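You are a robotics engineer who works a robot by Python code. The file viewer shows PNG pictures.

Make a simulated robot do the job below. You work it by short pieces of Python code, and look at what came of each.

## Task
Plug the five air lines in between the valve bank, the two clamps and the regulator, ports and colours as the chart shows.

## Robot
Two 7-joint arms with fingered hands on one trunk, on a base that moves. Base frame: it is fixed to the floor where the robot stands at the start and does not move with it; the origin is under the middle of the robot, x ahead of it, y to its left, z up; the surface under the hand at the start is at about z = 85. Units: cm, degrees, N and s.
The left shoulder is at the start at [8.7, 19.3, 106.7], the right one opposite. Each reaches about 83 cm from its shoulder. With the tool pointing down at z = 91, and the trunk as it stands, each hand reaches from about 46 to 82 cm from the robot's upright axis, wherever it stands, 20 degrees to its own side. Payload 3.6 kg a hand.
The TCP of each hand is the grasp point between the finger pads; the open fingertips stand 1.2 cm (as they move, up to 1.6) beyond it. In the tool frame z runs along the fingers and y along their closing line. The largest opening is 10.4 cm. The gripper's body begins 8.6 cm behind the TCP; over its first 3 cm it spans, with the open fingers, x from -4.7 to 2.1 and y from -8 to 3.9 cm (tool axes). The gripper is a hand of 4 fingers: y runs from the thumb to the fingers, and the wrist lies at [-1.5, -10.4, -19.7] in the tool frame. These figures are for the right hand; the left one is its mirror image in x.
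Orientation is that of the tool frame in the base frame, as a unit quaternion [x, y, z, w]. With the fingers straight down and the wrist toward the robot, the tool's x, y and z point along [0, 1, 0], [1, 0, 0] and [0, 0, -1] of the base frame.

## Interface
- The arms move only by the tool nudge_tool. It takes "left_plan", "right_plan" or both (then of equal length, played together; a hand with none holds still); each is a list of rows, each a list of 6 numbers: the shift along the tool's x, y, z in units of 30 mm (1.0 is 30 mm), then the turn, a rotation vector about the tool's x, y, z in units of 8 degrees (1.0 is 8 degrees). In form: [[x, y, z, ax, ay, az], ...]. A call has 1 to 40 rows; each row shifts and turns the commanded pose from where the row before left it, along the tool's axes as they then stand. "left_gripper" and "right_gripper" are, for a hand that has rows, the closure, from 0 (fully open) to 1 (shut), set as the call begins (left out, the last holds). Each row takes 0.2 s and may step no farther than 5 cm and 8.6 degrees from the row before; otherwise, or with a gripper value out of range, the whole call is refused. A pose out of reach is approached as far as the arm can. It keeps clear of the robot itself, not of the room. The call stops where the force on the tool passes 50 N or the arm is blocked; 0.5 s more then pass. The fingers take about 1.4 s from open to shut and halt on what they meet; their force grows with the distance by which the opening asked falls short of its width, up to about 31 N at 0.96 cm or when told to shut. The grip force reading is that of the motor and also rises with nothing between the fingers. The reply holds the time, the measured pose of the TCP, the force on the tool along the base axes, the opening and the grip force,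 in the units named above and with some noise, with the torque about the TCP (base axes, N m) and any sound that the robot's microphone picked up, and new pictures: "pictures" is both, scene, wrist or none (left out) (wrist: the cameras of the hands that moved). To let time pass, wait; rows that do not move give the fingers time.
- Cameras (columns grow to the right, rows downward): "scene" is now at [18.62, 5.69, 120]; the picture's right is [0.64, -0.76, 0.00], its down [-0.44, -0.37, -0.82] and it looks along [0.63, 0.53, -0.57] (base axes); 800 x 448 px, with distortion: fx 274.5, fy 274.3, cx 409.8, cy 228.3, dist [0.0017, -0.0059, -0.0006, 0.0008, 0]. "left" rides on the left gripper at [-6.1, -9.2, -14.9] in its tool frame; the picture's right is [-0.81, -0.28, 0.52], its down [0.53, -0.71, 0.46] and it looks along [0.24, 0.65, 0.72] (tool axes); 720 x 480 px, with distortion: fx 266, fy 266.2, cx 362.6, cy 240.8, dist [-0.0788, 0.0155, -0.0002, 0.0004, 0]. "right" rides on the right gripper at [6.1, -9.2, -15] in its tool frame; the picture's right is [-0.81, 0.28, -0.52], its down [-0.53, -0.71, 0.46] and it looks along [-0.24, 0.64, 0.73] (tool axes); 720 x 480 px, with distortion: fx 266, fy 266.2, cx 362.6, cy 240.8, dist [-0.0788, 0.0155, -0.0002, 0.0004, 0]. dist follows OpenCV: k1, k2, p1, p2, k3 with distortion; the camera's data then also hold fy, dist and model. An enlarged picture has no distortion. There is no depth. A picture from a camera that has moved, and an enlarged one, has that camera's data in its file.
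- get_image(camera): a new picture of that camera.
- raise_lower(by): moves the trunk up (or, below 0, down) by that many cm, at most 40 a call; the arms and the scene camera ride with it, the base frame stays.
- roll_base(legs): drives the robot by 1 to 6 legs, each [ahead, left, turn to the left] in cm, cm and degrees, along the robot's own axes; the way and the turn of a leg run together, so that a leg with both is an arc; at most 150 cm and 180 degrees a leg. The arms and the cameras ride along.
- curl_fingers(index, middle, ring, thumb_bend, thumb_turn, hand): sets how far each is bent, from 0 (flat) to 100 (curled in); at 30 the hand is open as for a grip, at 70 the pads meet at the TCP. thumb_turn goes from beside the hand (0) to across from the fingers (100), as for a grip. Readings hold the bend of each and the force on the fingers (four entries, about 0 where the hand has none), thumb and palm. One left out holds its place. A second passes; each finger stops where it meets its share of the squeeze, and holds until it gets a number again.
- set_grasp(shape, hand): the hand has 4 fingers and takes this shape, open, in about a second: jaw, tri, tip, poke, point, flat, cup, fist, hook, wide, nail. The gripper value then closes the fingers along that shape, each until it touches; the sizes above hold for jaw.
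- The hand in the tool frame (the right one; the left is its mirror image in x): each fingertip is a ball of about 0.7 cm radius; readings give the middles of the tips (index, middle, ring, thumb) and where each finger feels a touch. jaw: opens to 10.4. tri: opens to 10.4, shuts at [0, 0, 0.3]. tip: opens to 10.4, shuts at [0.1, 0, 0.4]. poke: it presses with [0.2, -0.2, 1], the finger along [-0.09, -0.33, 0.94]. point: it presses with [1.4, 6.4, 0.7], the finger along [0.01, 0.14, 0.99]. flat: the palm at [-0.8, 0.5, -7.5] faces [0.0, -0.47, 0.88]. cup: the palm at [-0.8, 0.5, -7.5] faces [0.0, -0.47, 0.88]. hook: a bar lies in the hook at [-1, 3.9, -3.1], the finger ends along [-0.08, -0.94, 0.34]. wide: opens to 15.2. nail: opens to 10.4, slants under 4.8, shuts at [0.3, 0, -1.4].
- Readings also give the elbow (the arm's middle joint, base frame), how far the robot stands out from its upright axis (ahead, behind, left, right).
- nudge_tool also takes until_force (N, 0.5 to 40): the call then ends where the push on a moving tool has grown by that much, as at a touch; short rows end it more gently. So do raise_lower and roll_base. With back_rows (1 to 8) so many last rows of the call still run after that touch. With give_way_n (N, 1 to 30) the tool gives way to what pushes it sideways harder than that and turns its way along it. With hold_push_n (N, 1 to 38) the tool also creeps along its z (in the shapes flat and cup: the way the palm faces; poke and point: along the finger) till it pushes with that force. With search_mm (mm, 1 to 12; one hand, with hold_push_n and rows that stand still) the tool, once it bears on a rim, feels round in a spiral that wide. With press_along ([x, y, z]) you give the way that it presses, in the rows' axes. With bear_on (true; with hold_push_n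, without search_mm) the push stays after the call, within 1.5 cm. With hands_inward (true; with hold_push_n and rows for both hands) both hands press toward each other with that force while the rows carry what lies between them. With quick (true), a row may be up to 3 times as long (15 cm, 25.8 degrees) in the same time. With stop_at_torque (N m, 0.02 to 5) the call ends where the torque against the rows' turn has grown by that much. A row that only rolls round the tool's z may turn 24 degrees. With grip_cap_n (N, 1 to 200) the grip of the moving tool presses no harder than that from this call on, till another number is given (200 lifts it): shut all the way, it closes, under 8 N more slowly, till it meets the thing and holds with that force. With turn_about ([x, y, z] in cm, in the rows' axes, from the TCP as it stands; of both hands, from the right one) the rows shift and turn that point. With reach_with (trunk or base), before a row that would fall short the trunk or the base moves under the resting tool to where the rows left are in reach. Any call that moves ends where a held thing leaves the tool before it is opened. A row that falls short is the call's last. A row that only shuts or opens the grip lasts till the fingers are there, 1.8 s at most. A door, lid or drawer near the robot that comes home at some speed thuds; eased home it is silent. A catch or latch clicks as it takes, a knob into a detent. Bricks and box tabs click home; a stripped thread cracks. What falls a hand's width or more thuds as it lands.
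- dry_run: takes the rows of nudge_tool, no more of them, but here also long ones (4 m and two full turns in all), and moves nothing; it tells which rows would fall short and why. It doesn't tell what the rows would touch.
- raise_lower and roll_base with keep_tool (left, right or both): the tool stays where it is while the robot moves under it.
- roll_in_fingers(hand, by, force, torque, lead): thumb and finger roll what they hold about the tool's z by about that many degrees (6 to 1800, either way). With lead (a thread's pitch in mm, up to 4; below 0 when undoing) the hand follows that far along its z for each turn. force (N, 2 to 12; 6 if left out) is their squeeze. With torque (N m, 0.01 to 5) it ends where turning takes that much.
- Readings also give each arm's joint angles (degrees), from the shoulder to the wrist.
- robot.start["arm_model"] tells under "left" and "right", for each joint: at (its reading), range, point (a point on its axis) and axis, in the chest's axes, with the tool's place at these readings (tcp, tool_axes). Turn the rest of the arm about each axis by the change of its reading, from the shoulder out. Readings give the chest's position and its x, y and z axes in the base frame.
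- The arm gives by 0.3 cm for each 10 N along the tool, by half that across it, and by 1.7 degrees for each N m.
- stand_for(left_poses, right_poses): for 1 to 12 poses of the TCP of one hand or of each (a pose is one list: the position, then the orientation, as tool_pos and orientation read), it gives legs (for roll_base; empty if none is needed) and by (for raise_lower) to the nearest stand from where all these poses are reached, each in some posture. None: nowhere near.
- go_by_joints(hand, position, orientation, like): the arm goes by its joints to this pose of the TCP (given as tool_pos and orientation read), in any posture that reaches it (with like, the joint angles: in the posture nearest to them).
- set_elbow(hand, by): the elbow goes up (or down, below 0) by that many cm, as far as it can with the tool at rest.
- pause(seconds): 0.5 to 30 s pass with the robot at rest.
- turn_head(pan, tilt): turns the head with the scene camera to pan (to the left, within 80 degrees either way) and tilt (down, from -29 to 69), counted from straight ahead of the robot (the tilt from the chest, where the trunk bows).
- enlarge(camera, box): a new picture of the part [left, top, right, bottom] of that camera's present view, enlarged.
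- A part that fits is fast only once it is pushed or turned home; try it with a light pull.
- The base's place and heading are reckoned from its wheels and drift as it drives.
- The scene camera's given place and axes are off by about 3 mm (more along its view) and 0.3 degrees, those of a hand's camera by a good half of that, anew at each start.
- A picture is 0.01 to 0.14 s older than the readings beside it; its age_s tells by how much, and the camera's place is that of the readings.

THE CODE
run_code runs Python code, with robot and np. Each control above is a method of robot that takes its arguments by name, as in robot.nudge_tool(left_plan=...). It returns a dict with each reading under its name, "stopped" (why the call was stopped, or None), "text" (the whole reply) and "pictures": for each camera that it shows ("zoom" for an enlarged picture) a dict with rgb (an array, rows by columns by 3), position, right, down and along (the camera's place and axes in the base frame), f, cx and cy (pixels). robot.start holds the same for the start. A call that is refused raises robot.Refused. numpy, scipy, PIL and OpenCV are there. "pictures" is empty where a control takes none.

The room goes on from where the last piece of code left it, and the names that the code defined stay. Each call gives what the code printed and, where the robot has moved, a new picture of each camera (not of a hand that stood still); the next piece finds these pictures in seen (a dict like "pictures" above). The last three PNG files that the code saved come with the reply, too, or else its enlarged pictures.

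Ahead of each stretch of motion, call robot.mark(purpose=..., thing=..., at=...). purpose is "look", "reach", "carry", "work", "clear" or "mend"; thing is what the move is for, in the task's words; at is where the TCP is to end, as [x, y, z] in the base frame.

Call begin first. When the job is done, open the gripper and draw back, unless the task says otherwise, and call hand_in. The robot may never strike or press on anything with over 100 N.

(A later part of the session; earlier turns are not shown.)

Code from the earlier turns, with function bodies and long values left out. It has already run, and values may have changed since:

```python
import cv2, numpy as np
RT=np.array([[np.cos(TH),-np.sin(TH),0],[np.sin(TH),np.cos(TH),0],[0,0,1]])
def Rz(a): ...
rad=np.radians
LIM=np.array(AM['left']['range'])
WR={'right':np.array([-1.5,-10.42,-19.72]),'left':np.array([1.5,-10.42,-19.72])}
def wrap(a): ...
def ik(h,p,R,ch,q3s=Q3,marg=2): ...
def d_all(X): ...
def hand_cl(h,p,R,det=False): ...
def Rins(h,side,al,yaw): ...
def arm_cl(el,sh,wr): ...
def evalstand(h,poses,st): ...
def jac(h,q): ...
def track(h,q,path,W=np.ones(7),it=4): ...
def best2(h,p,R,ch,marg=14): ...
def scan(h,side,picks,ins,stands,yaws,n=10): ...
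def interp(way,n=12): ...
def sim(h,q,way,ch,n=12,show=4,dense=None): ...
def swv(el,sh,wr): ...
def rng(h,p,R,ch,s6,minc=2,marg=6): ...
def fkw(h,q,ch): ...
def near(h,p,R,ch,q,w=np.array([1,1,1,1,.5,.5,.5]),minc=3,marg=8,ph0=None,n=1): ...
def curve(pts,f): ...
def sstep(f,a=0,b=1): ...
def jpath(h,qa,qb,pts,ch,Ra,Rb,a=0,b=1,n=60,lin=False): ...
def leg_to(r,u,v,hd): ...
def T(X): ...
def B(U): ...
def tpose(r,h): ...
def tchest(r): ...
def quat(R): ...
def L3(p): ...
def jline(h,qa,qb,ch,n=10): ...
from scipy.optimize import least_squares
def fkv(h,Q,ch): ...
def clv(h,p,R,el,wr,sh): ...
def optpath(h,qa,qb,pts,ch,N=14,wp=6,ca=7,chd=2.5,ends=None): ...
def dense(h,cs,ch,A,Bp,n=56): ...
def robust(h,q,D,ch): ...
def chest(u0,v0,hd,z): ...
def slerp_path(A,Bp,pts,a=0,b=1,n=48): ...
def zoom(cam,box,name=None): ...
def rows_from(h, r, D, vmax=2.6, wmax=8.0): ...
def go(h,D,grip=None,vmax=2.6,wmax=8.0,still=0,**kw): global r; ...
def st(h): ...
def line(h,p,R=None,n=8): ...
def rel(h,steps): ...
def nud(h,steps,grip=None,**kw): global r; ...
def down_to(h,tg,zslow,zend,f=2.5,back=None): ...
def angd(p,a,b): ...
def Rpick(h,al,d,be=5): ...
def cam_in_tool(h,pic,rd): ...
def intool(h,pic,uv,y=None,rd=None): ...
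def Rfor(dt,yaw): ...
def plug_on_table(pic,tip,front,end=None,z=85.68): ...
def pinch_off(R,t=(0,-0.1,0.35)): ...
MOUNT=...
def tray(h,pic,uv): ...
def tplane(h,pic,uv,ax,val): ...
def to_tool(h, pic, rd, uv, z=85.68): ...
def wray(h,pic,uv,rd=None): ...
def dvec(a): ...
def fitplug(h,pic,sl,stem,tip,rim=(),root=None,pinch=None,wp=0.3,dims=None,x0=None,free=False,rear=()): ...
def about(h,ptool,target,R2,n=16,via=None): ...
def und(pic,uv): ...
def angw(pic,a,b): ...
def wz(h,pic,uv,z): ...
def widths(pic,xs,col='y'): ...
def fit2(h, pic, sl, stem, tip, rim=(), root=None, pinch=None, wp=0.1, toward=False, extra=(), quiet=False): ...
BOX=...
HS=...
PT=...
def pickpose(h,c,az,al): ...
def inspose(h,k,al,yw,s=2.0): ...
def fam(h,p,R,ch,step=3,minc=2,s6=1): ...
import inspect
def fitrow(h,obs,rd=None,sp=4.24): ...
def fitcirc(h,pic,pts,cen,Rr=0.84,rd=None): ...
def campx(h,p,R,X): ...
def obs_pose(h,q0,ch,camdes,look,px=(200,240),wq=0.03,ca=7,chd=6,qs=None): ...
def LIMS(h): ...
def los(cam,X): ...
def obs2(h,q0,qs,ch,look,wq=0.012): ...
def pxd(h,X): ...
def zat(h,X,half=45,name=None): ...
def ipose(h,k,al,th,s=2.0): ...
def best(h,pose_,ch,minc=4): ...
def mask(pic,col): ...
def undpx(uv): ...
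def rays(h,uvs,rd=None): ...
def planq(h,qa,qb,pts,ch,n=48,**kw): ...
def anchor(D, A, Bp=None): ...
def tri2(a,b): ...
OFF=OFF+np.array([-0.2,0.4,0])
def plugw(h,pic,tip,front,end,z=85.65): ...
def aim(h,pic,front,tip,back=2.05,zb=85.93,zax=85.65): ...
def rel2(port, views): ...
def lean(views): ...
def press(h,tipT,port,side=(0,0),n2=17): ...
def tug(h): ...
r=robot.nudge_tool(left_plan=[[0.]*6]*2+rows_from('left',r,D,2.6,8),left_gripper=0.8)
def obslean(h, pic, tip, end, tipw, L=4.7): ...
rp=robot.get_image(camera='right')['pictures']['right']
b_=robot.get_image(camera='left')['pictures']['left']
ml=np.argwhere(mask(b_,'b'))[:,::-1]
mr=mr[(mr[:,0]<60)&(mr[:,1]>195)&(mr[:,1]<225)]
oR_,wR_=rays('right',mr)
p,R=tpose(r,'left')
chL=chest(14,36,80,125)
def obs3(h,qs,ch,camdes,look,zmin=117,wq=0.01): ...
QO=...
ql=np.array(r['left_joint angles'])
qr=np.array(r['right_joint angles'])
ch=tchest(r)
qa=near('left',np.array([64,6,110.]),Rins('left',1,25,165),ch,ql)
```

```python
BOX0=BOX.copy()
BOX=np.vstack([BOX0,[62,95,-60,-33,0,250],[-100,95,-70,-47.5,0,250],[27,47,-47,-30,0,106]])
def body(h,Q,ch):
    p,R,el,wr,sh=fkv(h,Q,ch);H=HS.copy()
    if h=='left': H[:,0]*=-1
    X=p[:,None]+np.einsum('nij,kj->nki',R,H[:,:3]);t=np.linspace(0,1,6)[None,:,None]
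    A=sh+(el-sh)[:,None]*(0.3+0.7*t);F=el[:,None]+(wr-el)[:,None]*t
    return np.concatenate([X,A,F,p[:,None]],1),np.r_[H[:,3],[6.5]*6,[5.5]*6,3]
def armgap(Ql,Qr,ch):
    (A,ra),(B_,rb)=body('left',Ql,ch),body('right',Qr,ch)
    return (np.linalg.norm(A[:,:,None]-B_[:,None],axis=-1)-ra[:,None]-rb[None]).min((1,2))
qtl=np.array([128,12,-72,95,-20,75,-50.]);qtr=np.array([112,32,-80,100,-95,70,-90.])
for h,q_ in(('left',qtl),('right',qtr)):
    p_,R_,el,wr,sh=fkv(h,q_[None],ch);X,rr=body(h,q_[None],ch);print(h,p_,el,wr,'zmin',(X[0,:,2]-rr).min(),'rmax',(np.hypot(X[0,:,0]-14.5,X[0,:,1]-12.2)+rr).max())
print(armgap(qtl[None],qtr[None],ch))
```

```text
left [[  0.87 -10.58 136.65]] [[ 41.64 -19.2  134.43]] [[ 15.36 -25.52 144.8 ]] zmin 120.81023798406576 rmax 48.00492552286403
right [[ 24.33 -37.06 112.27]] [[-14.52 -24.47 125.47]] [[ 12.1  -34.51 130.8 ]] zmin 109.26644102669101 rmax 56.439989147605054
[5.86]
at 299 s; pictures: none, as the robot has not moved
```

```python
b0=np.array([14.5,12.2]);hd0=-83.3;fw=np.array([np.cos(rad(hd0)),np.sin(rad(hd0))]);lf=np.array([-fw[1],fw[0]])
qLobs=QO[2];qRpick=np.array([6,100,-45,105,-150,50,-39.])
def trav(x):
    a,b=x[:7],x[7:];o=[0.02*(a-ql),0.04*(a-qLobs),0.03*(b-qr),0.02*(b-qRpick)]
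    for h,q_,s in(('left',a,1),('right',b,-1)):
        X,rr=body(h,q_[None],ch);X=X[0];rel_=X[:,:2]-b0
        o+=[[2*max(0,118-(X[:,2]-rr).min()),max(0,(np.linalg.norm(rel_,axis=1)+rr).max()-53),max(0,5-((s*rel_@lf)-rr).min()),max(0,12-(rel_[:17]@fw).min()+8)],0.5*np.maximum(0,np.maximum(q_-LIM[:,1]+10,LIM[:,0]+10-q_))]
    return np.concatenate(o)
s=least_squares(trav,np.r_[[120,25,-70,80,-20,75,-50],[112,32,-80,80,-95,50,-70.]]);qtl,qtr=s.x[:7],s.x[7:];print(s.cost,np.round(qtl),np.round(qtr))
for h,q_ in(('left',qtl),('right',qtr)):
    p_,R_,el,wr,sh=fkv(h,q_[None],ch);X,rr=body(h,q_[None],ch);print(h,p_,el,wr,'zmin',(X[0,:,2]-rr).min(),'rmax',(np.hypot(X[0,:,0]-14.5,X[0,:,1]-12.2)+rr).max(),R_[0][:,2],clv(h,p_,R_,el,wr,sh))
print(armgap(qtl[None],qtr[None],ch))
```

```text
17.507743757303732 [130.  40. -61.  90.  -4. 105. -49.] [115.  37. -62.  98. -85. 105. -93.]
left [[ 24.93 -11.43 146.18]] [[ 55.18 -11.85 133.89]] [[ 39.51 -26.94 152.99]] zmin 120.65043726861833 rmax 53.75524752787417 [-0.65  0.74  0.18] (array([11.76]), array([15.74]))
right [[ 12.14 -34.06 120.99]] [[-17.5  -23.03 127.67]] [[  5.01 -34.01 142.18]] zmin 117.99440007108423 rmax 54.091400548168025 [ 0.36  0.46 -0.81] (array([10.89]), array([5.97]))
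[18.75]
at 299 s; pictures: none, as the robot has not moved
```

```python
sc=robot.get_image(camera='scene')['pictures']['scene'];hp=T(sc['position']);print('head cam',hp,'in chest',ch[1].T@(hp-ch[0]))
HEADc=ch[1].T@(hp-ch[0])+[-5,0,0]
def headgap(h,Q,ch):
    X,rr=body(h,Q,ch);k=np.r_[0:17,23:30];c=ch[0]+ch[1]@HEADc;t=ch[0]+ch[1]@np.array([0,0,-8.])
    return np.minimum((np.linalg.norm(X[:,k]-c,axis=-1)-rr[k]).min(1)-12,(np.linalg.norm(X[:,k]-t,axis=-1)-rr[k]).min(1)-16)
def trav(x):
    a,b=x[:7],x[7:];o=[0.015*(a-ql),0.03*(a-qLobs),0.03*(b-qr),0.015*(b-qRpick)]
    for h,q_,s in(('left',a,1),('right',b,-1)):
        X,rr=body(h,q_[None],ch);X=X[0];rel_=X[:,:2]-b0;p_,R_,el,wr,sh=fkv(h,q_[None],ch);a_,hd_=clv(h,p_,R_,el,wr,sh)
        o+=[[2*max(0,118-(X[:,2]-rr).min()),max(0,(np.linalg.norm(rel_,axis=1)+rr).max()-55),max(0,3-((s*rel_@lf)-rr).min()),max(0,10-headgap(h,q_[None],ch)[0]),0.1*max(0,p_[0,2]-128),max(0,7-hd_[0])],0.5*np.maximum(0,np.maximum(q_-LIM[:,1]+10,LIM[:,0]+10-q_))]
    return np.concatenate(o)
s=least_squares(trav,np.r_[[110,30,-80,90,-70,90,-80],[112,32,-80,90,-95,90,-90.]]);qtl,qtr=s.x[:7],s.x[7:];print(s.cost,np.round(qtl),np.round(qtr))
for h,q_ in(('left',qtl),('right',qtr)):
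    p_,R_,el,wr,sh=fkv(h,q_[None],ch);X,rr=body(h,q_[None],ch);print(h,p_,el,wr,'zmin',(X[0,:,2]-rr).min(),'rmax',(np.hypot(X[0,:,0]-14.5,X[0,:,1]-12.2)+rr).max(),R_[0][:,2],clv(h,p_,R_,el,wr,sh),headgap(h,q_[None],ch))
print(armgap(qtl[None],qtr[None],ch))
```

```text
head cam [ 16.16   0.23 133.71] in chest [ 5.31  0.03 11.33]
9.593209628401128 [118.  43. -88. 101. -19. 105. -45.] [119.  34. -69.  92. -74. 105. -98.]
left [[ 23.72 -15.79 122.58]] [[ 56.17 -12.74 127.7 ]] [[ 35.5  -32.69 131.26]] zmin 117.99759007079422 rmax 55.05957644362317 [-0.77  0.64  0.02] (array([8.57]), array([9.93])) [10.57]
right [[ 13.72 -31.97 120.99]] [[-15.89 -23.5  129.37]] [[  7.   -36.   141.93]] zmin 117.99348146323855 rmax 54.27628443669294 [ 0.28  0.62 -0.73] (array([9.2]), array([6.9])) [22.55]
[11.55]
at 299 s; pictures: none, as the robot has not moved
```

```python
p,R=tpose(r,'left');pr,Rr=tpose(r,'right')
pa=p-R[:,2]*2.2+[0,0,0.8];qa=near('left',pa,R,ch,ql)
pe=fkv('left',qtl[None],ch)[0][0]
DL,QL=planq('left',qa,qtl,[pa,np.array([63,5,106.]),np.array([59,-1,118.]),np.array([43,-12,122.]),pe],ch,wp=1.2,chd=5,ca=8,N=16);DL=anchor(DL,(pa,R))
print(np.round(QL[::6]));print(np.array([np.r_[d_[0],d_[0]+d_[1]@MOUNT['left'][0],d_[0]+d_[1]@WR['left']] for d_ in DL[::6]]));print(headgap('left',QL,ch).min())
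DL=[(p,R)]+interp([(p,R),(pa,R)],4)+DL[1:];robust('left',ql,DL,ch)
QR=qr+(qtr-qr)*np.linspace(0,1,25)[:,None];p_,R_,el,wr,sh=fkv('right',QR,ch);DR=anchor(list(zip(p_,R_)),(pr,Rr));robust('right',qr,DR,ch)
rl_=rows_from('left',r,DL,3.6,8.2);rr_=rows_from('right',r,DR,3.0,8);print(len(rl_),len(rr_))
print(np.round(armgap(QL,QR[np.minimum(np.arange(49),24)],ch)))
```

```text
[[ -4. 104. -78.  81.  34. 104. -80.]
 [ 13. 113. -85.  85.  22. 106. -77.]
 [ 32. 120. -86.  89.  14. 107. -73.]
 [ 53. 121. -83.  94.   9. 108. -69.]
 [ 73. 113. -80.  98.   4. 107. -64.]
 [ 90. 100. -80. 102.  -2. 107. -60.]
 [104.  82. -82. 104.  -9. 107. -55.]
 [113.  62. -85. 103. -15. 106. -50.]
 [118.  43. -88. 101. -19. 105. -45.]]
[[ 62.92   2.36  96.96  76.38  14.9   94.65  78.38  17.25 103.19]
 [ 62.75   1.62 103.82  78.2   11.6  101.48  80.32  13.99 109.98]
 [ 61.73  -0.43 110.22  78.26   7.29 106.92  80.37  10.96 114.96]
 [ 59.02  -4.04 115.55  76.29   0.33 110.39  79.     5.88 117.05]
 [ 54.58  -7.92 119.92  72.02  -8.86 113.69  76.17  -2.32 118.44]
 [ 48.   -11.11 122.2   64.2  -18.45 116.97  70.23 -12.67 120.53]
 [ 40.36 -13.7  123.36  53.59 -26.51 121.13  60.89 -22.46 124.71]
 [ 32.17 -15.52 123.73  41.25 -31.66 124.69  48.83 -29.4  129.16]
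 [ 23.72 -15.79 122.58  28.43 -33.47 125.61  35.5  -32.69 131.26]]
10.568293705290426
  end [-30 147  48 101  -3  99 -74] [ 52. -11. 140.] min arm 7.8 hand 1.8 maxerr [0. 0.]
  end [-31 146  50 101  -4  99 -72] [ 53. -11. 139.] min arm 7.7 hand 1.8 maxerr [0. 0.]
  end [-30 147  47 101  -3  99 -74] [ 52. -11. 140.] min arm 7.7 hand 1.8 maxerr [0. 0.]
  end [ 130   36  -85   92  -66   95 -102] [-17. -22. 133.] min arm 8.3 hand 4.1 maxerr [0. 0.]
  end [ 124   36  -77   92  -70  100 -100] [-17. -23. 131.] min arm 8.2 hand 4.1 maxerr [0. 0.]
  end [ 132   36  -88   92  -65   94 -102] [-17. -22. 134.] min arm 8.3 hand 4.1 maxerr [0. 0.]
22 11
[27. 28. 28. 29. 30. 30. 31. 32. 32. 33. 34. 35. 35. 36. 37. 37. 38. 38. 38. 38. 39. 39. 39. 40. 40. 40. 39. 38. 37. 35. 34. 33. 32. 30. 29. 28. 26. 25. 24. 23. 21. 20. 19. 18. 17. 16. 15. 14. 12.]
at 299 s; pictures: none, as the robot has not moved
```

```python
for k in(20,26):
    o=track('left',ql,[(a,b,ch) for a,b in DL[1:k+1]]);qm=o[-1,:7];print(k,DL[k][0],np.round(qm))
    jline('left',qm,qtl,ch,n=6)
```

```text
20 [ 60.12  -2.75 113.89] [  7. 125. -74.  92.  23. 114. -94.]
0.0 [ 60.1  -2.8 113.9] [  7 125 -74  92  23 114 -94] [ 62.   8. 139.] arm 10.7 hand 7.6
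0.2 [ 56.5  -3.5 111.1] [ 25 112 -77  94  16 113 -86] [ 64.  13. 133.] arm 10.3 hand 4.5
0.3 [ 51.   -7.  109.7] [ 44  98 -79  95   9 111 -78] [ 65.  13. 126.] arm 6.9 hand 1.0
0.5 [ 44.5 -11.4 110.9] [ 63  84 -81  96   2 110 -70] [ 65.   9. 120.] arm 4.0 hand 1.7
0.7 [ 37.3 -14.8 114.3] [ 81  70 -83  98  -5 108 -62] [ 64.   1. 118.] arm 2.7 hand 1.2
0.8 [ 30.2 -16.3 118.7] [100  56 -85  99 -12 106 -53] [ 61.  -7. 121.] arm 3.9 hand 7.2
1.0 [ 23.7 -15.8 122.6] [118  43 -88 101 -19 105 -45] [ 56. -13. 128.] arm 8.6 hand 10.0
26 [ 56.27  -6.65 118.58] [ 12. 127. -63.  97.  21. 115. -99.]
0.0 [ 56.3  -6.7 118.6] [ 12 127 -63  97  21 115 -99] [ 61.   9. 140.] arm 12.8 hand 5.5
0.2 [ 54.2  -6.3 116. ] [ 30 113 -67  97  14 113 -90] [ 64.  14. 134.] arm 10.6 hand 2.2
0.3 [ 50.   -8.5 114.3] [ 48  99 -71  98   7 112 -81] [ 65.  13. 126.] arm 7.3 hand -0.5
0.5 [ 44.1 -11.9 114.5] [ 65  85 -75  99   1 110 -72] [ 66.   9. 121.] arm 4.4 hand 2.8
0.7 [ 37.3 -14.8 116.7] [ 83  71 -79  99  -6 108 -63] [ 64.   1. 119.] arm 3.1 hand 1.6
0.8 [ 30.3 -16.1 119.9] [101  57 -83 100 -13 106 -54] [ 61.  -7. 121.] arm 4.2 hand 9.2
1.0 [ 23.7 -15.8 122.6] [118  43 -88 101 -19 105 -45] [ 56. -13. 128.] arm 8.6 hand 10.0
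at 299 s; pictures: none, as the robot has not moved
```

```python
qtl2=np.array([-15,135,25,108,0,92,-75.]);pe=fkv('left',qtl2[None],ch)[0][0];print(pe)
DL,QL=planq('left',qa,qtl2,[pa,np.array([63.5,5,106.]),np.array([60,0,117.]),np.array([47,-10,123.]),pe],ch,wp=1.5,chd=5,ca=8,N=16);DL=anchor(DL,(pa,R))
print(np.round(QL[::8]));print(np.array([np.r_[d_[0],d_[0]+d_[1]@MOUNT['left'][0],d_[0]+d_[1]@WR['left']] for d_ in DL[::8]]));print(headgap('left',QL,ch).min())
DL=[(p,R)]+interp([(p,R),(pa,R)],4)+DL[1:];robust('left',ql,DL,ch)
def sweep(qL,qR,A,Bs,n=16,z=125):
    for f in np.linspace(0,1,n+1):
        s_=np.array(A)+(np.array(Bs)-np.array(A))*f;c_=chest(*s_,z);a=clv('left',*fkv('left',qL[None],c_));b=clv('right',*fkv('right',qR[None],c_))
        print(np.round(s_),'L %.1f %.1f R %.1f %.1f'%(a[0][0],a[1][0],b[0][0],b[1][0]),end=' | ')
    print()
sweep(qtl2,qtr,(14.5,12.2,-83),(14,36,80),12);print(armgap(qtl2[None],qtr[None],ch))
X,rr=body('left',qtl2[None],ch);print('zmin',(X[0,:,2]-rr).min(),'rmax',(np.hypot(X[0,:,0]-14.5,X[0,:,1]-12.2)+rr).max())
```

```text
[ 30.28 -16.29 121.28]
[[ -4. 104. -78.  81.  34. 104. -80.]
 [ -0. 121. -77.  85.  16. 106. -82.]
 [  6. 134. -68.  90.   5. 107. -83.]
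 [ 11. 139. -49.  96.  -1. 108. -83.]
 [  9. 139. -25. 101.  -1. 107. -82.]
 [ -0. 137.  -0. 105.  -1. 102. -79.]
 [-15. 135.  25. 108.   0.  92. -75.]]
[[ 62.92   2.36  96.96  76.38  14.9   94.65  78.38  17.25 103.19]
 [ 63.05   3.37 105.6   80.3   10.15 105.92  81.8   11.32 114.8 ]
 [ 61.06  -0.02 113.12  79.49   0.92 114.89  80.54   2.62 123.75]
 [ 55.65  -5.8  117.95  73.43 -10.6  120.13  75.29  -7.54 128.48]
 [ 47.63 -10.72 121.2   62.99 -20.89 123.34  66.66 -17.38 130.87]
 [ 39.1  -14.02 121.88  51.48 -27.59 124.37  56.62 -24.36 131.13]
 [ 30.28 -16.29 121.28  41.08 -31.11 124.05  47.35 -27.94 129.8 ]]
13.427956935562086
  end [-10 147  12 108   8  93 -88] [ 53.  -4. 146.] min arm 8.0 hand 1.8 maxerr [0. 0.]
  end [-10 147  12 108   8  93 -88] [ 53.  -4. 146.] min arm 8.0 hand 1.8 maxerr [0. 0.]
  end [-10 147  12 108   8  93 -89] [ 53.  -4. 146.] min arm 8.0 hand 1.8 maxerr [0. 0.]
[ 14.  12. -83.] L 11.8 11.2 R 9.6 7.4 | [ 14.  14. -69.] L 13.4 8.7 R 10.0 8.9 | [ 14.  16. -56.] L 13.8 5.9 R 11.3 13.1 | [ 14.  18. -42.] L 15.0 5.5 R 12.0 16.8 | [ 14.  20. -29.] L 17.3 5.2 R 15.2 9.4 | [ 14.  22. -15.] L 17.5 5.7 R 18.7 10.5 | [14. 24. -2.] L 20.5 7.7 R 12.9 12.7 | [14. 26. 12.] L 27.6 14.0 R 10.2 13.1 | [14. 28. 26.] L 36.7 22.2 R 9.7 12.1 | [14. 30. 39.] L 43.0 30.6 R 9.5 16.8 | [14. 32. 53.] L 43.0 38.3 R 9.3 25.2 | [14. 34. 66.] L 43.0 45.1 R 9.6 30.7 | [14. 36. 80.] L 43.0 45.4 R 12.3 35.3 | 
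[16.81]
zmin 116.74001596471416 rmax 57.36673739907212
at 299 s; pictures: none, as the robot has not moved
```

```python
DL2=[(a+np.array([0,0,2.0])*sstep(i/(len(DL)-1),0.4,1.0),b) for i,(a,b) in enumerate(DL)]
robust('left',ql,DL2,ch)
rl_=[[0.]*6]*2+rows_from('left',r,DL2,3.2,8.0);rr_=rows_from('right',r,DR,2.2,5);n=len(rl_);print(n,len(rr_))
rr_=rr_+[[0.]*6]*(n-len(rr_))
robot.mark(purpose='clear',thing='front blue air line at right clamp OPEN',at=L3(DL2[-1][0]))
r=robot.nudge_tool(left_plan=rl_,right_plan=rr_,left_gripper=0.8);st('left');st('right')
```

```text
end [ -8 147  12 107   9  96 -87] [ 53.  -3. 146.] min arm 8.0 hand 1.8 maxerr [0. 0.]
  end [ -8 147  12 107   9  96 -87] [ 53.  -3. 146.] min arm 8.0 hand 1.8 maxerr [0. 0.]
  end [ -8 147  12 107   9  96 -87] [ 53.  -3. 146.] min arm 8.0 hand 1.8 maxerr [0. 0.]
23 15
t 303.6 stop None | p [ 30.48 -16.33 123.46] F [0.4 0.1 0.1] open 2.08 ff 0.0 [0.0, 0.0, 0.0, 0.0, 0.0, 0.0]
   idx [-0.32  1.72 -1.41] thb [-0.21 -1.81 -1.54] q [-14 134  27 107   1  95 -72] elb [ 57.  -2. 142.]
t 303.6 stop None | p [ 13.77 -32.12 120.97] F [0.4 0.5 0.5] open 10.42 ff 0.0 [0.0, 0.1, 0.1, 0.0, 0.1, 0.0]
   idx [-0.01  5.81  0.21] thb [-0.02 -6.05  0.18] q [ 129   36  -85   91  -67   96 -102] elb [-17. -22. 133.]
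at 304 s; pictures: scene, right, left
```

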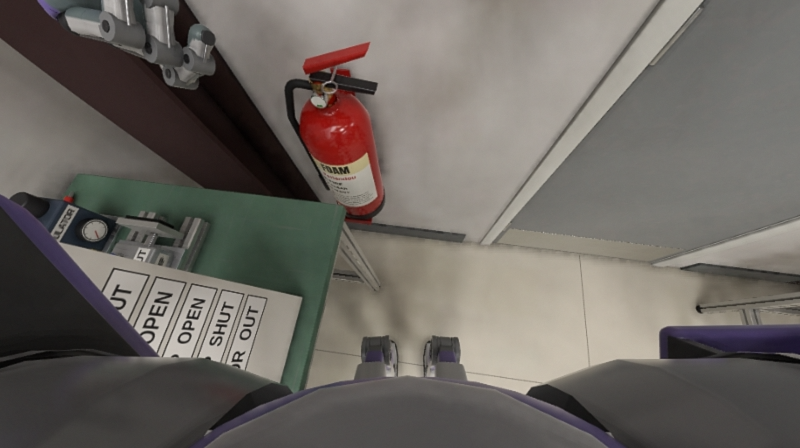

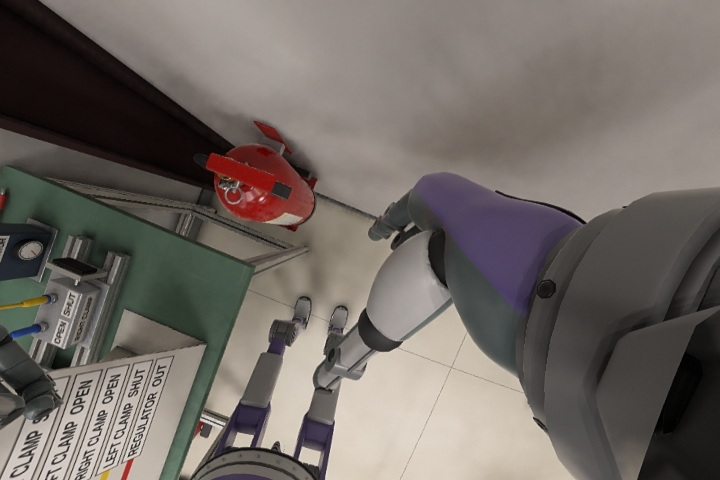

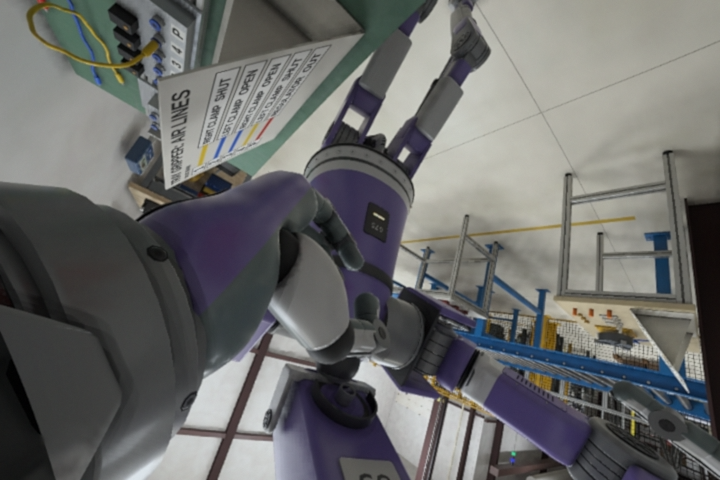

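```python
ql=np.array(r['left_joint angles']);qr=np.array(r['right_joint angles'])
sweep(ql,qr,(14.5,12.2,-83),(14,35,-62),6);sweep(ql,qr,(14,35,-62),(14,35,80),12)
l1=leg_to(r,13.8,35,-62);print(l1)
robot.mark(purpose='reach',thing='left plugs of the air lines',at=L3([55,60,121]))
r=robot.roll_base(legs=[l1,[0,0,142.0]]);st('left');st('right');print(r['robot x, y, heading'],tchest(r))
r=robot.turn_head(pan=-65,tilt=40)
```

```text
[ 14.  12. -83.] L 11.6 11.0 R 9.6 7.1 | [ 14.  16. -80.] L 13.6 12.1 R 12.8 10.5 | [ 14.  20. -76.] L 13.5 11.1 R 16.2 14.2 | [ 14.  24. -72.] L 13.5 10.0 R 19.6 15.7 | [ 14.  27. -69.] L 13.5 9.3 R 23.3 16.7 | [ 14.  31. -66.] L 13.6 8.7 R 27.0 19.2 | [ 14.  35. -62.] L 13.8 8.3 R 30.9 21.9 | 
[ 14.  35. -62.] L 13.8 8.3 R 30.9 21.9 | [ 14.  35. -50.] L 15.4 7.7 R 30.0 13.6 | [ 14.  35. -38.] L 18.6 7.2 R 26.1 8.4 | [ 14.  35. -26.] L 20.7 7.1 R 22.6 8.2 | [ 14.  35. -15.] L 23.6 9.1 R 19.9 10.4 | [14. 35. -3.] L 28.5 13.8 R 15.7 12.4 | [14. 35.  9.] L 34.3 19.5 R 14.0 13.0 | [14. 35. 21.] L 39.1 25.7 R 12.8 13.9 | [14. 35. 33.] L 43.0 31.8 R 12.1 17.6 | [14. 35. 44.] L 43.0 37.5 R 11.5 23.3 | [14. 35. 56.] L 43.0 42.7 R 11.2 26.9 | [14. 35. 68.] L 43.0 45.4 R 11.3 31.8 | [14. 35. 80.] L 43.0 45.4 R 12.8 35.1 | 
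[-22.08245868775644, 6.060900911688809, 21.30000000000001]
t 311.1 stop None | p [  6.81  67.31 123.28] F [ 0.2 -0.7  0.2] open 2.08 ff 0.0 [0.0, 0.1, 0.0, 0.0, 0.1, 0.0]
   idx [-0.32  1.72 -1.41] thb [-0.21 -1.81 -1.54] q [-14 134  27 107   1  94 -72] elb [-23.  61. 141.]
t 311.1 stop None | p [ 27.08  77.7  120.98] F [0.3 0.2 0.1] open 10.42 ff 0.0 [0.1, 0.0, 0.0, 0.0, 0.0, 0.0]
   idx [-0.01  5.81  0.21] thb [-0.02 -6.05  0.18] q [ 129   36  -85   91  -67   96 -102] elb [ 53.  60. 134.]
[8.34, 37.0, 89.1] (array([ 14.37,  38.41, 124.93]), array([[ 0.15, -0.99,  0.06],
       [ 0.92,  0.16,  0.35],
       [-0.35,  0.  ,  0.94]]))
at 313 s; pictures: scene, right, left
```

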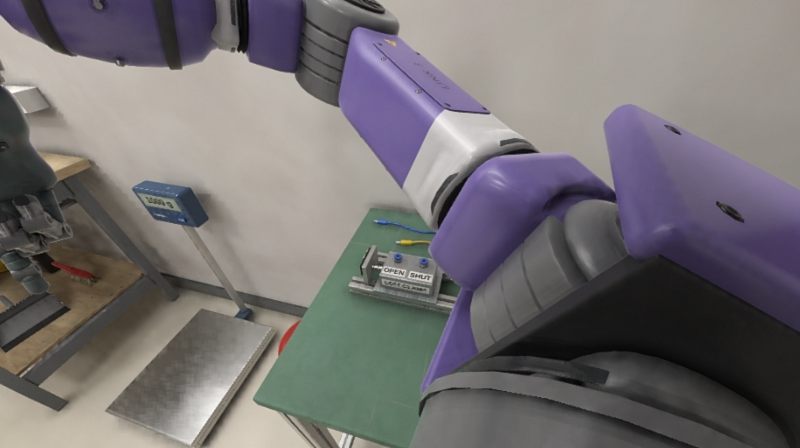

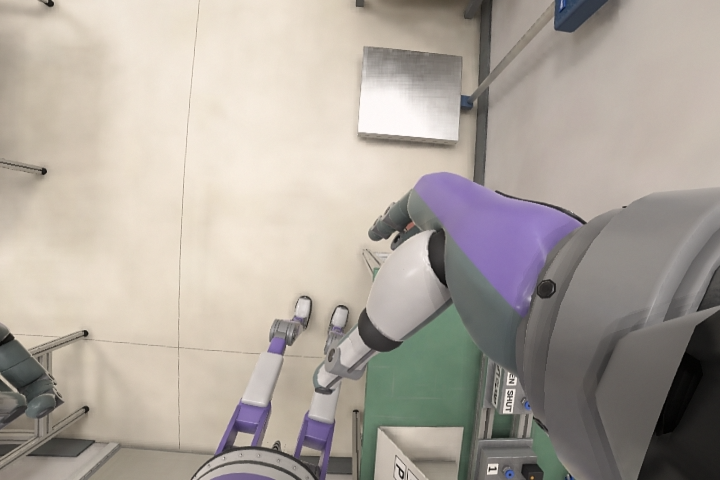

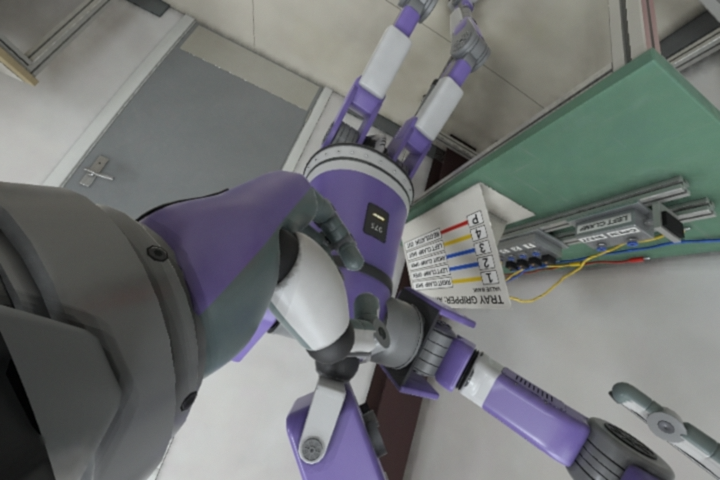

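```python
s1=zoom('scene',[345,200,455,300],'s1')
s2=zoom('left',[490,190,720,320],'s2')
s3=zoom('right',[440,370,600,480],'s3')
```

```text
at 313 s; pictures: 385_zoom.png, 386_zoom.png, 387_zoom.png
```

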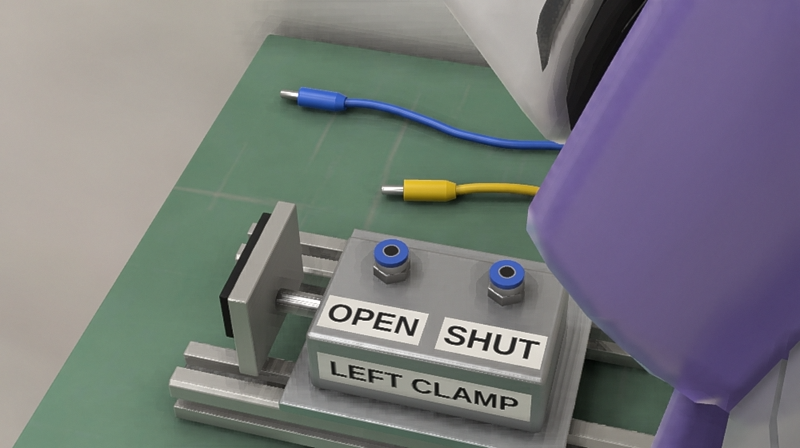

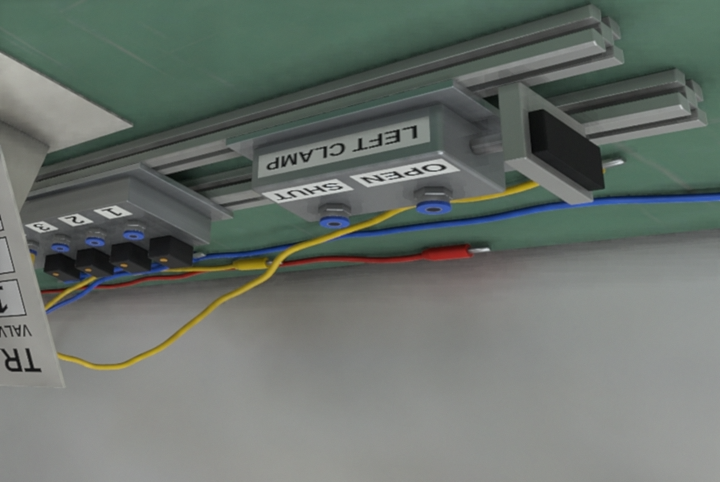

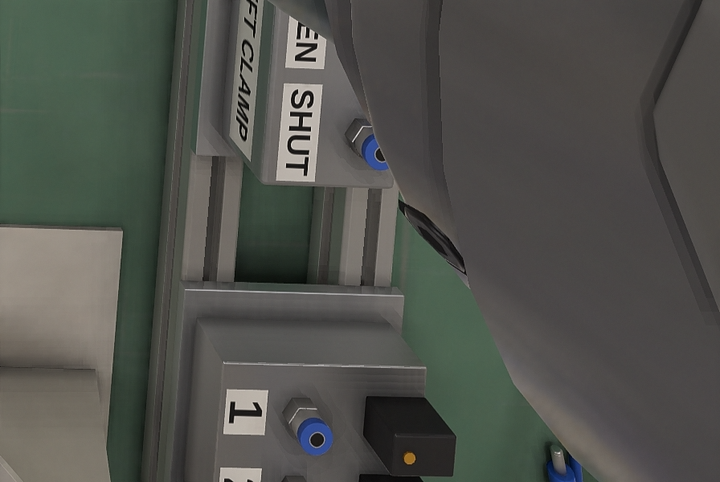

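```python
def hray(pic,uv):
    o=T(pic['position']);w=(np.array(pic['along'])+np.array(pic['right'])*(uv[0]-pic['cx'])/pic['f']+np.array(pic['down'])*(uv[1]-pic['cy'])/pic['f'])@RT;return o,w/np.linalg.norm(w)
def hz(pic,uv,z):
    o,w=hray(pic,uv);return o+w*(z-o[2])/w[2]
print('1  R',wz('right',s3,(317,439),92.63),'L',wz('left',s2,(134,233),92.63),tri2(wray('right',s3,(317,439)),wray('left',s2,(134,233))),PT['1'])
print('2  L',wz('left',s2,(95,241),92.63))
print('LS R',wz('right',s3,(381,155),94.0),'L',wz('left',s2,(335,222),94.0),'H',hz(s1,(507,271),94.0),tri2(wray('right',s3,(381,155)),hray(s1,(507,271))))
print('LO L',wz('left',s2,(433,207),94.0),'H',hz(s1,(391,250),94.0))
print('rail dir',wz('right',s3,(153,400),88)-wz('right',s3,(184,10),88), 'corner',hz(s1,(270,35),85))
for nm,a,b,c_ in(('Y1',(381,190),(404,190),(458,190)),('B2',(280,94),(299,96),(347,102))): print(nm,[hz(s1,uv,85.65) for uv in(a,b,c_)])
for nm,uv in(('B1 tip',(204,255)),('Y2 tip',(276,261)),('Y2 end',(232,266)),('red tip',(489,250)),('red end',(422,255)),('Y1 tip',(623,162))): print(nm,wz('left',s2,uv,85.65))
print('B1 tip',wz('right',s3,(557,447),85.65))
```

```text
1  R [61.53 37.04 92.63] L [60.9  37.55 92.63] (array([61.94, 36.64, 92.09]), np.float64(0.19294499676099974)) [61.66 34.3  92.63]
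2  L [61.22 33.23 92.63]
LS R [62.11 52.59 94.  ] L [61.83 52.83 94.  ] H [63.32 52.17 94.  ] (array([62.86, 52.21, 93.8 ]), np.float64(0.9378747416062583))
LO L [61.67 58.45 94.  ] H [63.15 57.99 94.  ]
rail dir [  0.57 -21.69   0.  ] corner [89.88 75.96 85.  ]
Y1 [array([75.61, 62.82, 85.65]), array([76.  , 61.45, 85.65]), array([76.9 , 58.24, 85.65])]
B2 [array([82.85, 72.35, 85.65]), array([83.  , 71.03, 85.65]), array([83.26, 67.7 , 85.65])]
B1 tip [81.39 30.35 85.65]
Y2 tip [85.02 35.52 85.65]
Y2 end [85.08 31.05 85.65]
red tip [87.53 51.06 85.65]
red end [87.19 46.62 85.65]
Y1 tip [74.94 63.   85.65]
B1 tip [81.21 30.67 85.65]
at 313 s; pictures: none, as the robot has not moved
```

```python
ANG=8.3;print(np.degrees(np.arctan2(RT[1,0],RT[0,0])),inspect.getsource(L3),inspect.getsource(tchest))
def rereg(meas,true,dang=0.0):
    global RT,OFF,ANG
    Xb=B(meas);ANG+=dang;RT=Rz(np.array(rad(ANG)));OFF=Xb@RT-np.array(true,float);OFF[2]=0
def leg_to(r,u,v,hd):
    x,y,a=r['robot x, y, heading'];tg=B([u,v,0])[:2];th=rad(wrap(hd+ANG-a))
    d=Rz(np.array(-rad(a)))[:2,:2]@(tg-np.array([x,y]))
    V=np.eye(2) if abs(th)<1e-4 else np.array([[np.sin(th),-(1-np.cos(th))],[1-np.cos(th),np.sin(th)]])/th
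    al=np.linalg.solve(V,d);return [float(al[0]),float(al[1]),float(np.degrees(th))]
rereg([61.65,36.9,92.63],PT['1'],1.7)
print(wz('right',s3,(317,439),92.63),'LS',wz('right',s3,(381,155),94.0),hz(s1,(507,271),94.0),'LO',hz(s1,(391,250),94.0),'corner',hz(s1,(270,35),85))
for nm,a,b,c_ in(('Y1',(381,190),(404,190),(458,190)),('B2',(280,94),(299,96),(347,102))): print(nm,[hz(s1,uv,85.65) for uv in(a,b,c_)])
for nm,uv in(('B1 tip',(204,255)),('Y2 tip',(276,261)),('red tip',(489,250))): print(nm,wz('left',s2,uv,85.65))
ch=tchest(r);print(ch,T([*r['robot x, y, heading'][:2],0]),r['robot x, y, heading'][2]-ANG)
```

```text
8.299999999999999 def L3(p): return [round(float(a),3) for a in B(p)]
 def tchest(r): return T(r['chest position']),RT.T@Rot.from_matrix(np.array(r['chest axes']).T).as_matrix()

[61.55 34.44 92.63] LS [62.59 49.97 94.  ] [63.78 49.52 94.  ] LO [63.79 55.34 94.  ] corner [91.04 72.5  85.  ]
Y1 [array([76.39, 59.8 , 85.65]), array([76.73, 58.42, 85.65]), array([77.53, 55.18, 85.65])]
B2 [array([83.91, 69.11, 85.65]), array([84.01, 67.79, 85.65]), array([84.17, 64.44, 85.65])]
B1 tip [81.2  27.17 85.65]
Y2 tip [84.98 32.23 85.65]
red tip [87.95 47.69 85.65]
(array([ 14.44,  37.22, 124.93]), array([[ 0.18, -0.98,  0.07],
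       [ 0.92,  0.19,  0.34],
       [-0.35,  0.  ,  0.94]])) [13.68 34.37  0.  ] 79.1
at 313 s; pictures: none, as the robot has not moved
```

```python
PT['LS']=np.array([62.9,49.85,94.0]);PT['LO']=np.array([62.95,55.6,94.0])
qr=np.array(r['right_joint angles']);ql=np.array(r['left_joint angles'])
pg,Rg=pickpose('right',(76.5,56.5,85.9),104,15);hov=pg+[-0.5,-1.0,6]
o=ik('right',hov,Rg,ch,np.arange(-141,142,6.),5);Q,sh,wr=o;c=arm_cl(Q[:,7:],sh,wr)
for qq,cc in zip(Q,c):
    if cc>4 and qq[5]>0: print(np.round(qq).astype(int),'%.1f'%cc)
print(np.round(hand_cl('right',pg,Rg,True),1))
```

```text
[ 116  110 -123  111 -146   46  -80   62   21  122] 4.7
[ 107  108 -117  111 -146   44  -76   62   22  123] 5.7
[  98  107 -111  111 -147   42  -72   62   23  125] 6.4
[  90  107 -105  111 -148   41  -69   63   24  126] 7.0
[  82  106  -99  111 -149   40  -65   63   24  127] 7.6
[  74  106  -93  111 -150   38  -62   63   25  128] 8.1
[  66  106  -87  111 -151   37  -59   63   26  128] 8.4
[  58  106  -81  111 -153   36  -55   63   26  129] 8.8
[  50  107  -75  111 -154   35  -51   63   27  130] 9.1
[  42  107  -69  111 -156   34  -47   63   28  131] 9.5
[  33  108  -63  111 -159   33  -42   63   29  132] 9.9
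[ 82   1  99 111 157  79 133  42  61 109] 9.5
[ 90   3 105 111 153  75 125  44  63 113] 10.6
[ 98   6 111 111 150  71 116  45  64 117] 11.2
[107  10 117 111 147  65 107  47  64 121] 11.6
[116  15 123 111 145  59  97  50  62 126] 11.9
[126  22 129 111 145  52  84  52  60 130] 12.2
[139  32 135 111 147  42  65  56  54 135] 12.4
[6.  8.6 6.8 5.3 4.7 5.1 5.6 4.7 3.9 2.7 0.9 2.4 0.7 1.9 2.1 1.7 1.9]
at 313 s; pictures: none, as the robot has not moved
```

```python
qh=near('right',hov,Rg,ch,np.array([74,106,-93,111,-150,38,-62.]));jline('right',qr,qh,ch,n=10)
qg=near('right',pg+[0,0,3],Rg,ch,qh)
pi_,Ri=ipose('right','LS',14,-72,s=4.7);qi=near('right',pi_,Ri,ch,np.array([50,102,-90,85,20,90,-65.]));print(qg,qi)
D,Q=planq('right',qg,qi,[pg+[0,0,3],np.array([73,57,97.]),np.array([66,55,102.]),pi_+[0,1,2],pi_],ch,wp=3,chd=3,ca=5)
print(np.round(Q[::6]));print(np.array([np.r_[d_[0],d_[0]+d_[1]@MOUNT['right'][0],d_[0]+d_[1]@WR['right']] for d_ in D[::6]]));robust('right',qg,D,ch)
```

```text
0.0 [ 28.4  76.1 120.9] [ 129   36  -85   91  -67   96 -102] [ 54.  57. 133.] arm 12.5 hand 35.2
0.1 [ 33.2  79.2 116.3] [124  43 -85  93 -75  90 -98] [ 57.  55. 130.] arm 11.1 hand 30.5
0.2 [ 38.6  81.1 111.4] [118  50 -86  95 -83  84 -94] [ 60.  53. 127.] arm 9.3 hand 25.8
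0.3 [ 44.4  81.6 106.6] [113  57 -87  97 -92  79 -90] [ 62.  50. 125.] arm 7.7 hand 21.2
0.4 [ 50.3  80.8 102.1] [ 107   64  -88   99 -100   73  -86] [ 63.  46. 123.] arm 6.2 hand 16.9
0.5 [56.1 78.6 98.1] [ 102   71  -89  101 -108   67  -82] [ 64.  42. 122.] arm 5.2 hand 12.7
0.6 [61.6 75.2 94.8] [  96   78  -90  103 -117   61  -78] [ 65.  39. 122.] arm 4.9 hand 8.1
0.7 [66.4 71.  92.4] [  91   85  -90  105 -125   56  -74] [ 65.  35. 122.] arm 5.1 hand 4.1
0.8 [70.5 66.1 90.9] [  85   92  -91  107 -134   50  -70] [ 65.  31. 123.] arm 5.7 hand 1.2
0.9 [73.7 61.  90.3] [  79   99  -92  109 -142   44  -66] [ 64.  28. 125.] arm 6.7 hand 3.4
1.0 [76.  55.6 90.4] [  74  106  -93  111 -150   38  -62] [ 63.  25. 128.] arm 8.1 hand 4.3
[  71.83  100.62  -94.5   106.2  -154.82   36.81  -56.79] [ 48.59 104.05 -91.5   84.18  14.6   88.97 -50.15]
[[  72.  101.  -94.  106. -155.   37.  -57.]
 [  74.  104.  -88.  107. -131.   42.  -56.]
 [  75.  106.  -83.  106. -108.   48.  -56.]
 [  75.  108.  -78.  103.  -86.   54.  -55.]
 [  74.  110.  -76.   99.  -64.   61.  -54.]
 [  71.  111.  -76.   95.  -43.   68.  -54.]
 [  65.  110.  -79.   91.  -23.   75.  -53.]
 [  58.  108.  -85.   88.   -4.   83.  -51.]
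 [  49.  104.  -92.   84.   15.   89.  -50.]]
[[ 76.53  56.65  87.43  67.11  56.37 103.49  68.    47.77 106.08]
 [ 76.09  57.02  90.74  70.5   57.72 108.49  68.96  49.02 110.36]
 [ 74.9   57.11  93.83  74.1   57.5  112.43  70.53  49.44 114.37]
 [ 73.26  57.    96.6   77.63  56.04 114.68  72.72  49.   117.47]
 [ 71.05  56.64  99.1   80.37  53.71 114.96  75.09  47.74 119.21]
 [ 68.25  55.88 101.09  81.68  50.93 113.    77.16  45.94 119.02]
 [ 65.32  54.58 101.81  81.28  47.76 108.57  78.57  43.73 116.18]
 [ 62.94  52.71 100.96  79.12  43.6  102.42  78.88  40.61 110.94]
 [ 62.48  50.82  98.8   76.18  38.42  96.51  78.19  36.19 105.02]]
  end [  83  106 -114   84    4   87  -40] [ 63.  24. 126.] min arm 7.2 hand 3.1 maxerr [0. 0.]
  end [  74  105 -108   84    7   88  -43] [ 63.  25. 127.] min arm 7.3 hand 3.1 maxerr [0. 0.]
  end [ 118  114 -130   84  -12   88  -25] [ 61.  20. 121.] min arm 3.9 hand 3.1 maxerr [0. 0.]
at 313 s; pictures: none, as the robot has not moved
```

```python
pr,Rr=tpose(r,'right')
D,Q=planq('right',qr,qh,[pr,np.array([48,76,112.]),np.array([68,66,101.]),hov],ch,wp=1.5,chd=6,ca=8);D=anchor(D,(pr,Rr),(hov,Rg))
print(np.round(Q[::8]));print(np.array([d_[0] for d_ in D[::8]]));robust('right',qr,D+[(pg,Rg)],ch)
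# left arm: watching posture
qo=obs3('left',QO[2],ch,np.array([45,58,128.]),PT['2'],zmin=116)
QQ=ql+(qo-ql)*np.linspace(0,1,11)[:,None];print(np.round(fkv('left',QQ,ch)[0]),np.round(headgap('left',QQ,ch)),np.round(armgap(QQ,np.tile(qh,(11,1)),ch)))
```

```text
[[ 129.   36.  -85.   91.  -67.   96. -102.]
 [ 124.   53.  -84.  101.  -77.   90.  -96.]
 [ 118.   69.  -84.  108.  -89.   82.  -90.]
 [ 110.   84.  -83.  114. -102.   73.  -84.]
 [  98.   97.  -84.  116. -116.   62.  -77.]
 [  87.  104.  -86.  115. -133.   50.  -69.]
 [  74.  106.  -93.  111. -150.   38.  -62.]]
[[ 28.31  76.11 120.98]
 [ 38.01  76.93 116.51]
 [ 47.45  76.47 112.33]
 [ 56.93  74.01 107.97]
 [ 65.85  68.88 102.84]
 [ 73.44  62.81  98.05]
 [ 76.03  55.65  90.43]]
  end [ 106   99 -129  103 -158   37  -58] [ 64.  27. 123.] min arm 5.3 hand 0.7 maxerr [0. 0.]
  end [ 117  100 -137  103 -157   38  -62] [ 64.  26. 122.] min arm 4.7 hand 0.7 maxerr [0. 0.]
  end [ 131  104 -147  103 -155   41  -70] [ 63.  25. 120.] min arm 3.6 hand 0.7 maxerr [0. 0.]
[131. -13. -89.  91. -25.  73. -35.] cost 0.0 tcp [ 41.  42. 120.] cam [ 45.  58. 128.] el [ 11.  68. 135.] [array([558., 222.]), array([587., 176.]), array([708.,  28.])]
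[[  8.  66. 123.]
 [  2.  70. 125.]
 [ -3.  72. 126.]
 [ -4.  74. 125.]
 [ -1.  76. 124.]
 [  6.  77. 125.]
 [ 15.  75. 128.]
 [ 24.  69. 131.]
 [ 33.  59. 132.]
 [ 38.  49. 128.]
 [ 41.  42. 120.]] [14. 18. 22. 24. 25. 23. 19. 14. 10.  9.  7.] [39. 43. 44. 44. 44. 43. 41. 32. 20.  8.  2.]
at 313 s; pictures: none, as the robot has not moved
```

```python
hov=pg+[-1.0,-0.5,12]
qh=near('right',hov,Rg,ch,np.array([60,112,-85,118,-148,38,-60.]));jline('right',qr,qh,ch,n=6)
robot.mark(purpose='reach',thing='first yellow air line, left plug',at=L3(pg))
r=robot.set_grasp(shape='nail',hand='right')
r=robot.go_by_joints(hand='right',position=L3(hov),orientation=quat(Rg),like=[float(a) for a in qh]);st('right')
t1=zat('right',[76.5,57.5,85.7],60,'t1')
```

```text
0.0 [ 28.4  76.1 120.9] [ 129   36  -85   91  -67   96 -102] [ 54.  57. 133.] arm 12.5 hand 35.2
0.2 [ 36.2  79.8 113.5] [118  49 -83  96 -79  87 -97] [ 59.  53. 128.] arm 9.5 hand 27.7
0.3 [ 45.2  80.1 106. ] [107  61 -82 100 -91  77 -91] [ 63.  47. 124.] arm 6.5 hand 20.0
0.5 [54.8 77.  99.6] [  96   74  -81  104 -103   68  -85] [ 65.  41. 122.] arm 4.9 hand 12.0
0.7 [63.6 70.9 95.6] [  85   87  -79  108 -115   59  -80] [ 65.  34. 123.] arm 5.4 hand 4.5
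0.8 [70.8 63.5 94.7] [  74  100  -78  112 -127   50  -74] [ 64.  28. 126.] arm 7.3 hand 2.2
1.0 [75.5 56.1 96.4] [  63  112  -76  117 -139   40  -68] [ 62.  24. 131.] arm 9.9 hand 8.3
t 316.6 stop None | p [75.46 56.1  96.45] F [0.6 0.3 0.5] open 10.42 ff 0.0 [0.0, 0.0, 0.0, 0.1, 0.0, 0.0]
   idx [-0.01  5.81  0.21] thb [-0.02 -6.05  0.18] q [  62  112  -76  116 -139   40  -68] elb [ 62.  24. 132.]
at 317 s; pictures: scene, right, 390_zoom.png
```

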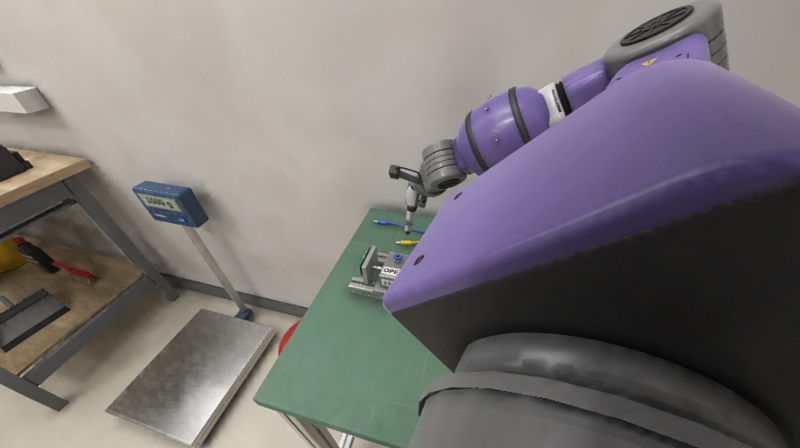

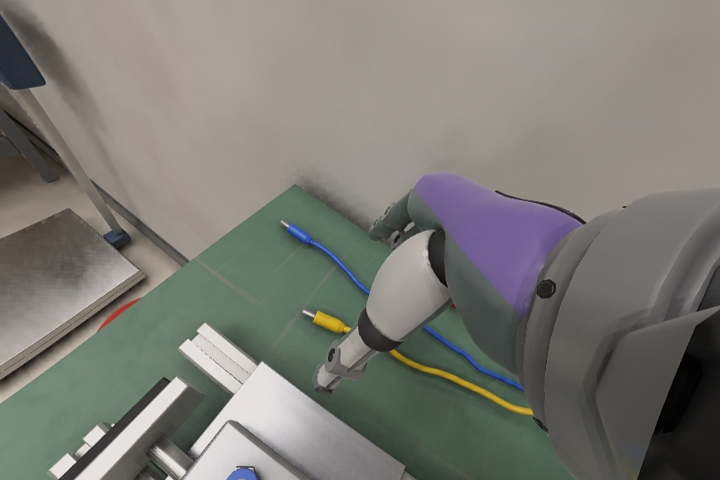

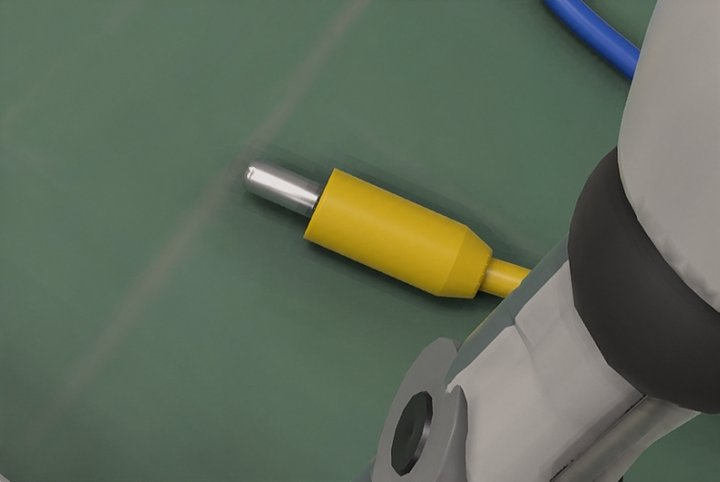

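```python
fr,dw,az=plugw('right',t1,(246,176),(319,203),(484,276))
c=fr-2.05*dw;c[2]=85.92
pg,Rg=pickpose('right',c,az,15);print(pg,np.round(hand_cl('right',pg,Rg,True),1))
p,R=tpose(r,'right');q=np.array(r['right_joint angles'])
hv=pg+[0,-0.15,1.7]
D=slerp_path(R,Rg,[p,(p+hv)/2+[0.1,0,0],hv],0,0.8,n=12);robust('right',q,D+[(pg,Rg)],ch)
go('right',D,grip=0.8,vmax=1.9,still=1)
t2=zoom('right',[290,220,410,330],'t2')
```

```text
tip [75.92 59.87 85.65] front [76.31 58.55 85.65] end [77.02 55.41 85.65] az 103.9 len 1.37 4.59
[76.83 56.7  84.45] [6.2 8.7 7.  5.5 4.9 5.3 5.6 4.7 4.1 3.  0.9 2.4 0.7 1.9 2.2 1.7 1.9]
  end [  62   96  -90  102 -161   35  -48] [ 64.  29. 125.] min arm 6.5 hand 0.7 maxerr [0. 0.]
  end [  60   96  -88  102 -161   35  -48] [ 64.  29. 125.] min arm 6.6 hand 0.7 maxerr [0. 0.]
  end [  90   97 -114  102 -159   36  -54] [ 64.  28. 124.] min arm 5.8 hand 0.7 maxerr [0. 0.]
t 318.9 stop None | p [76.78 56.5  86.07] F [0.1 0.3 0.4] open 2.05 ff 0.0 [0.0, 0.1, 0.0, 0.1, 0.0, 0.0]
   idx [ 0.34  1.7  -1.27] thb [ 0.14 -1.73 -1.53] q [  61   98  -87  104 -160   35  -50] elb [ 64.  28. 126.]
at 319 s; pictures: scene, right, 393_zoom.png
```

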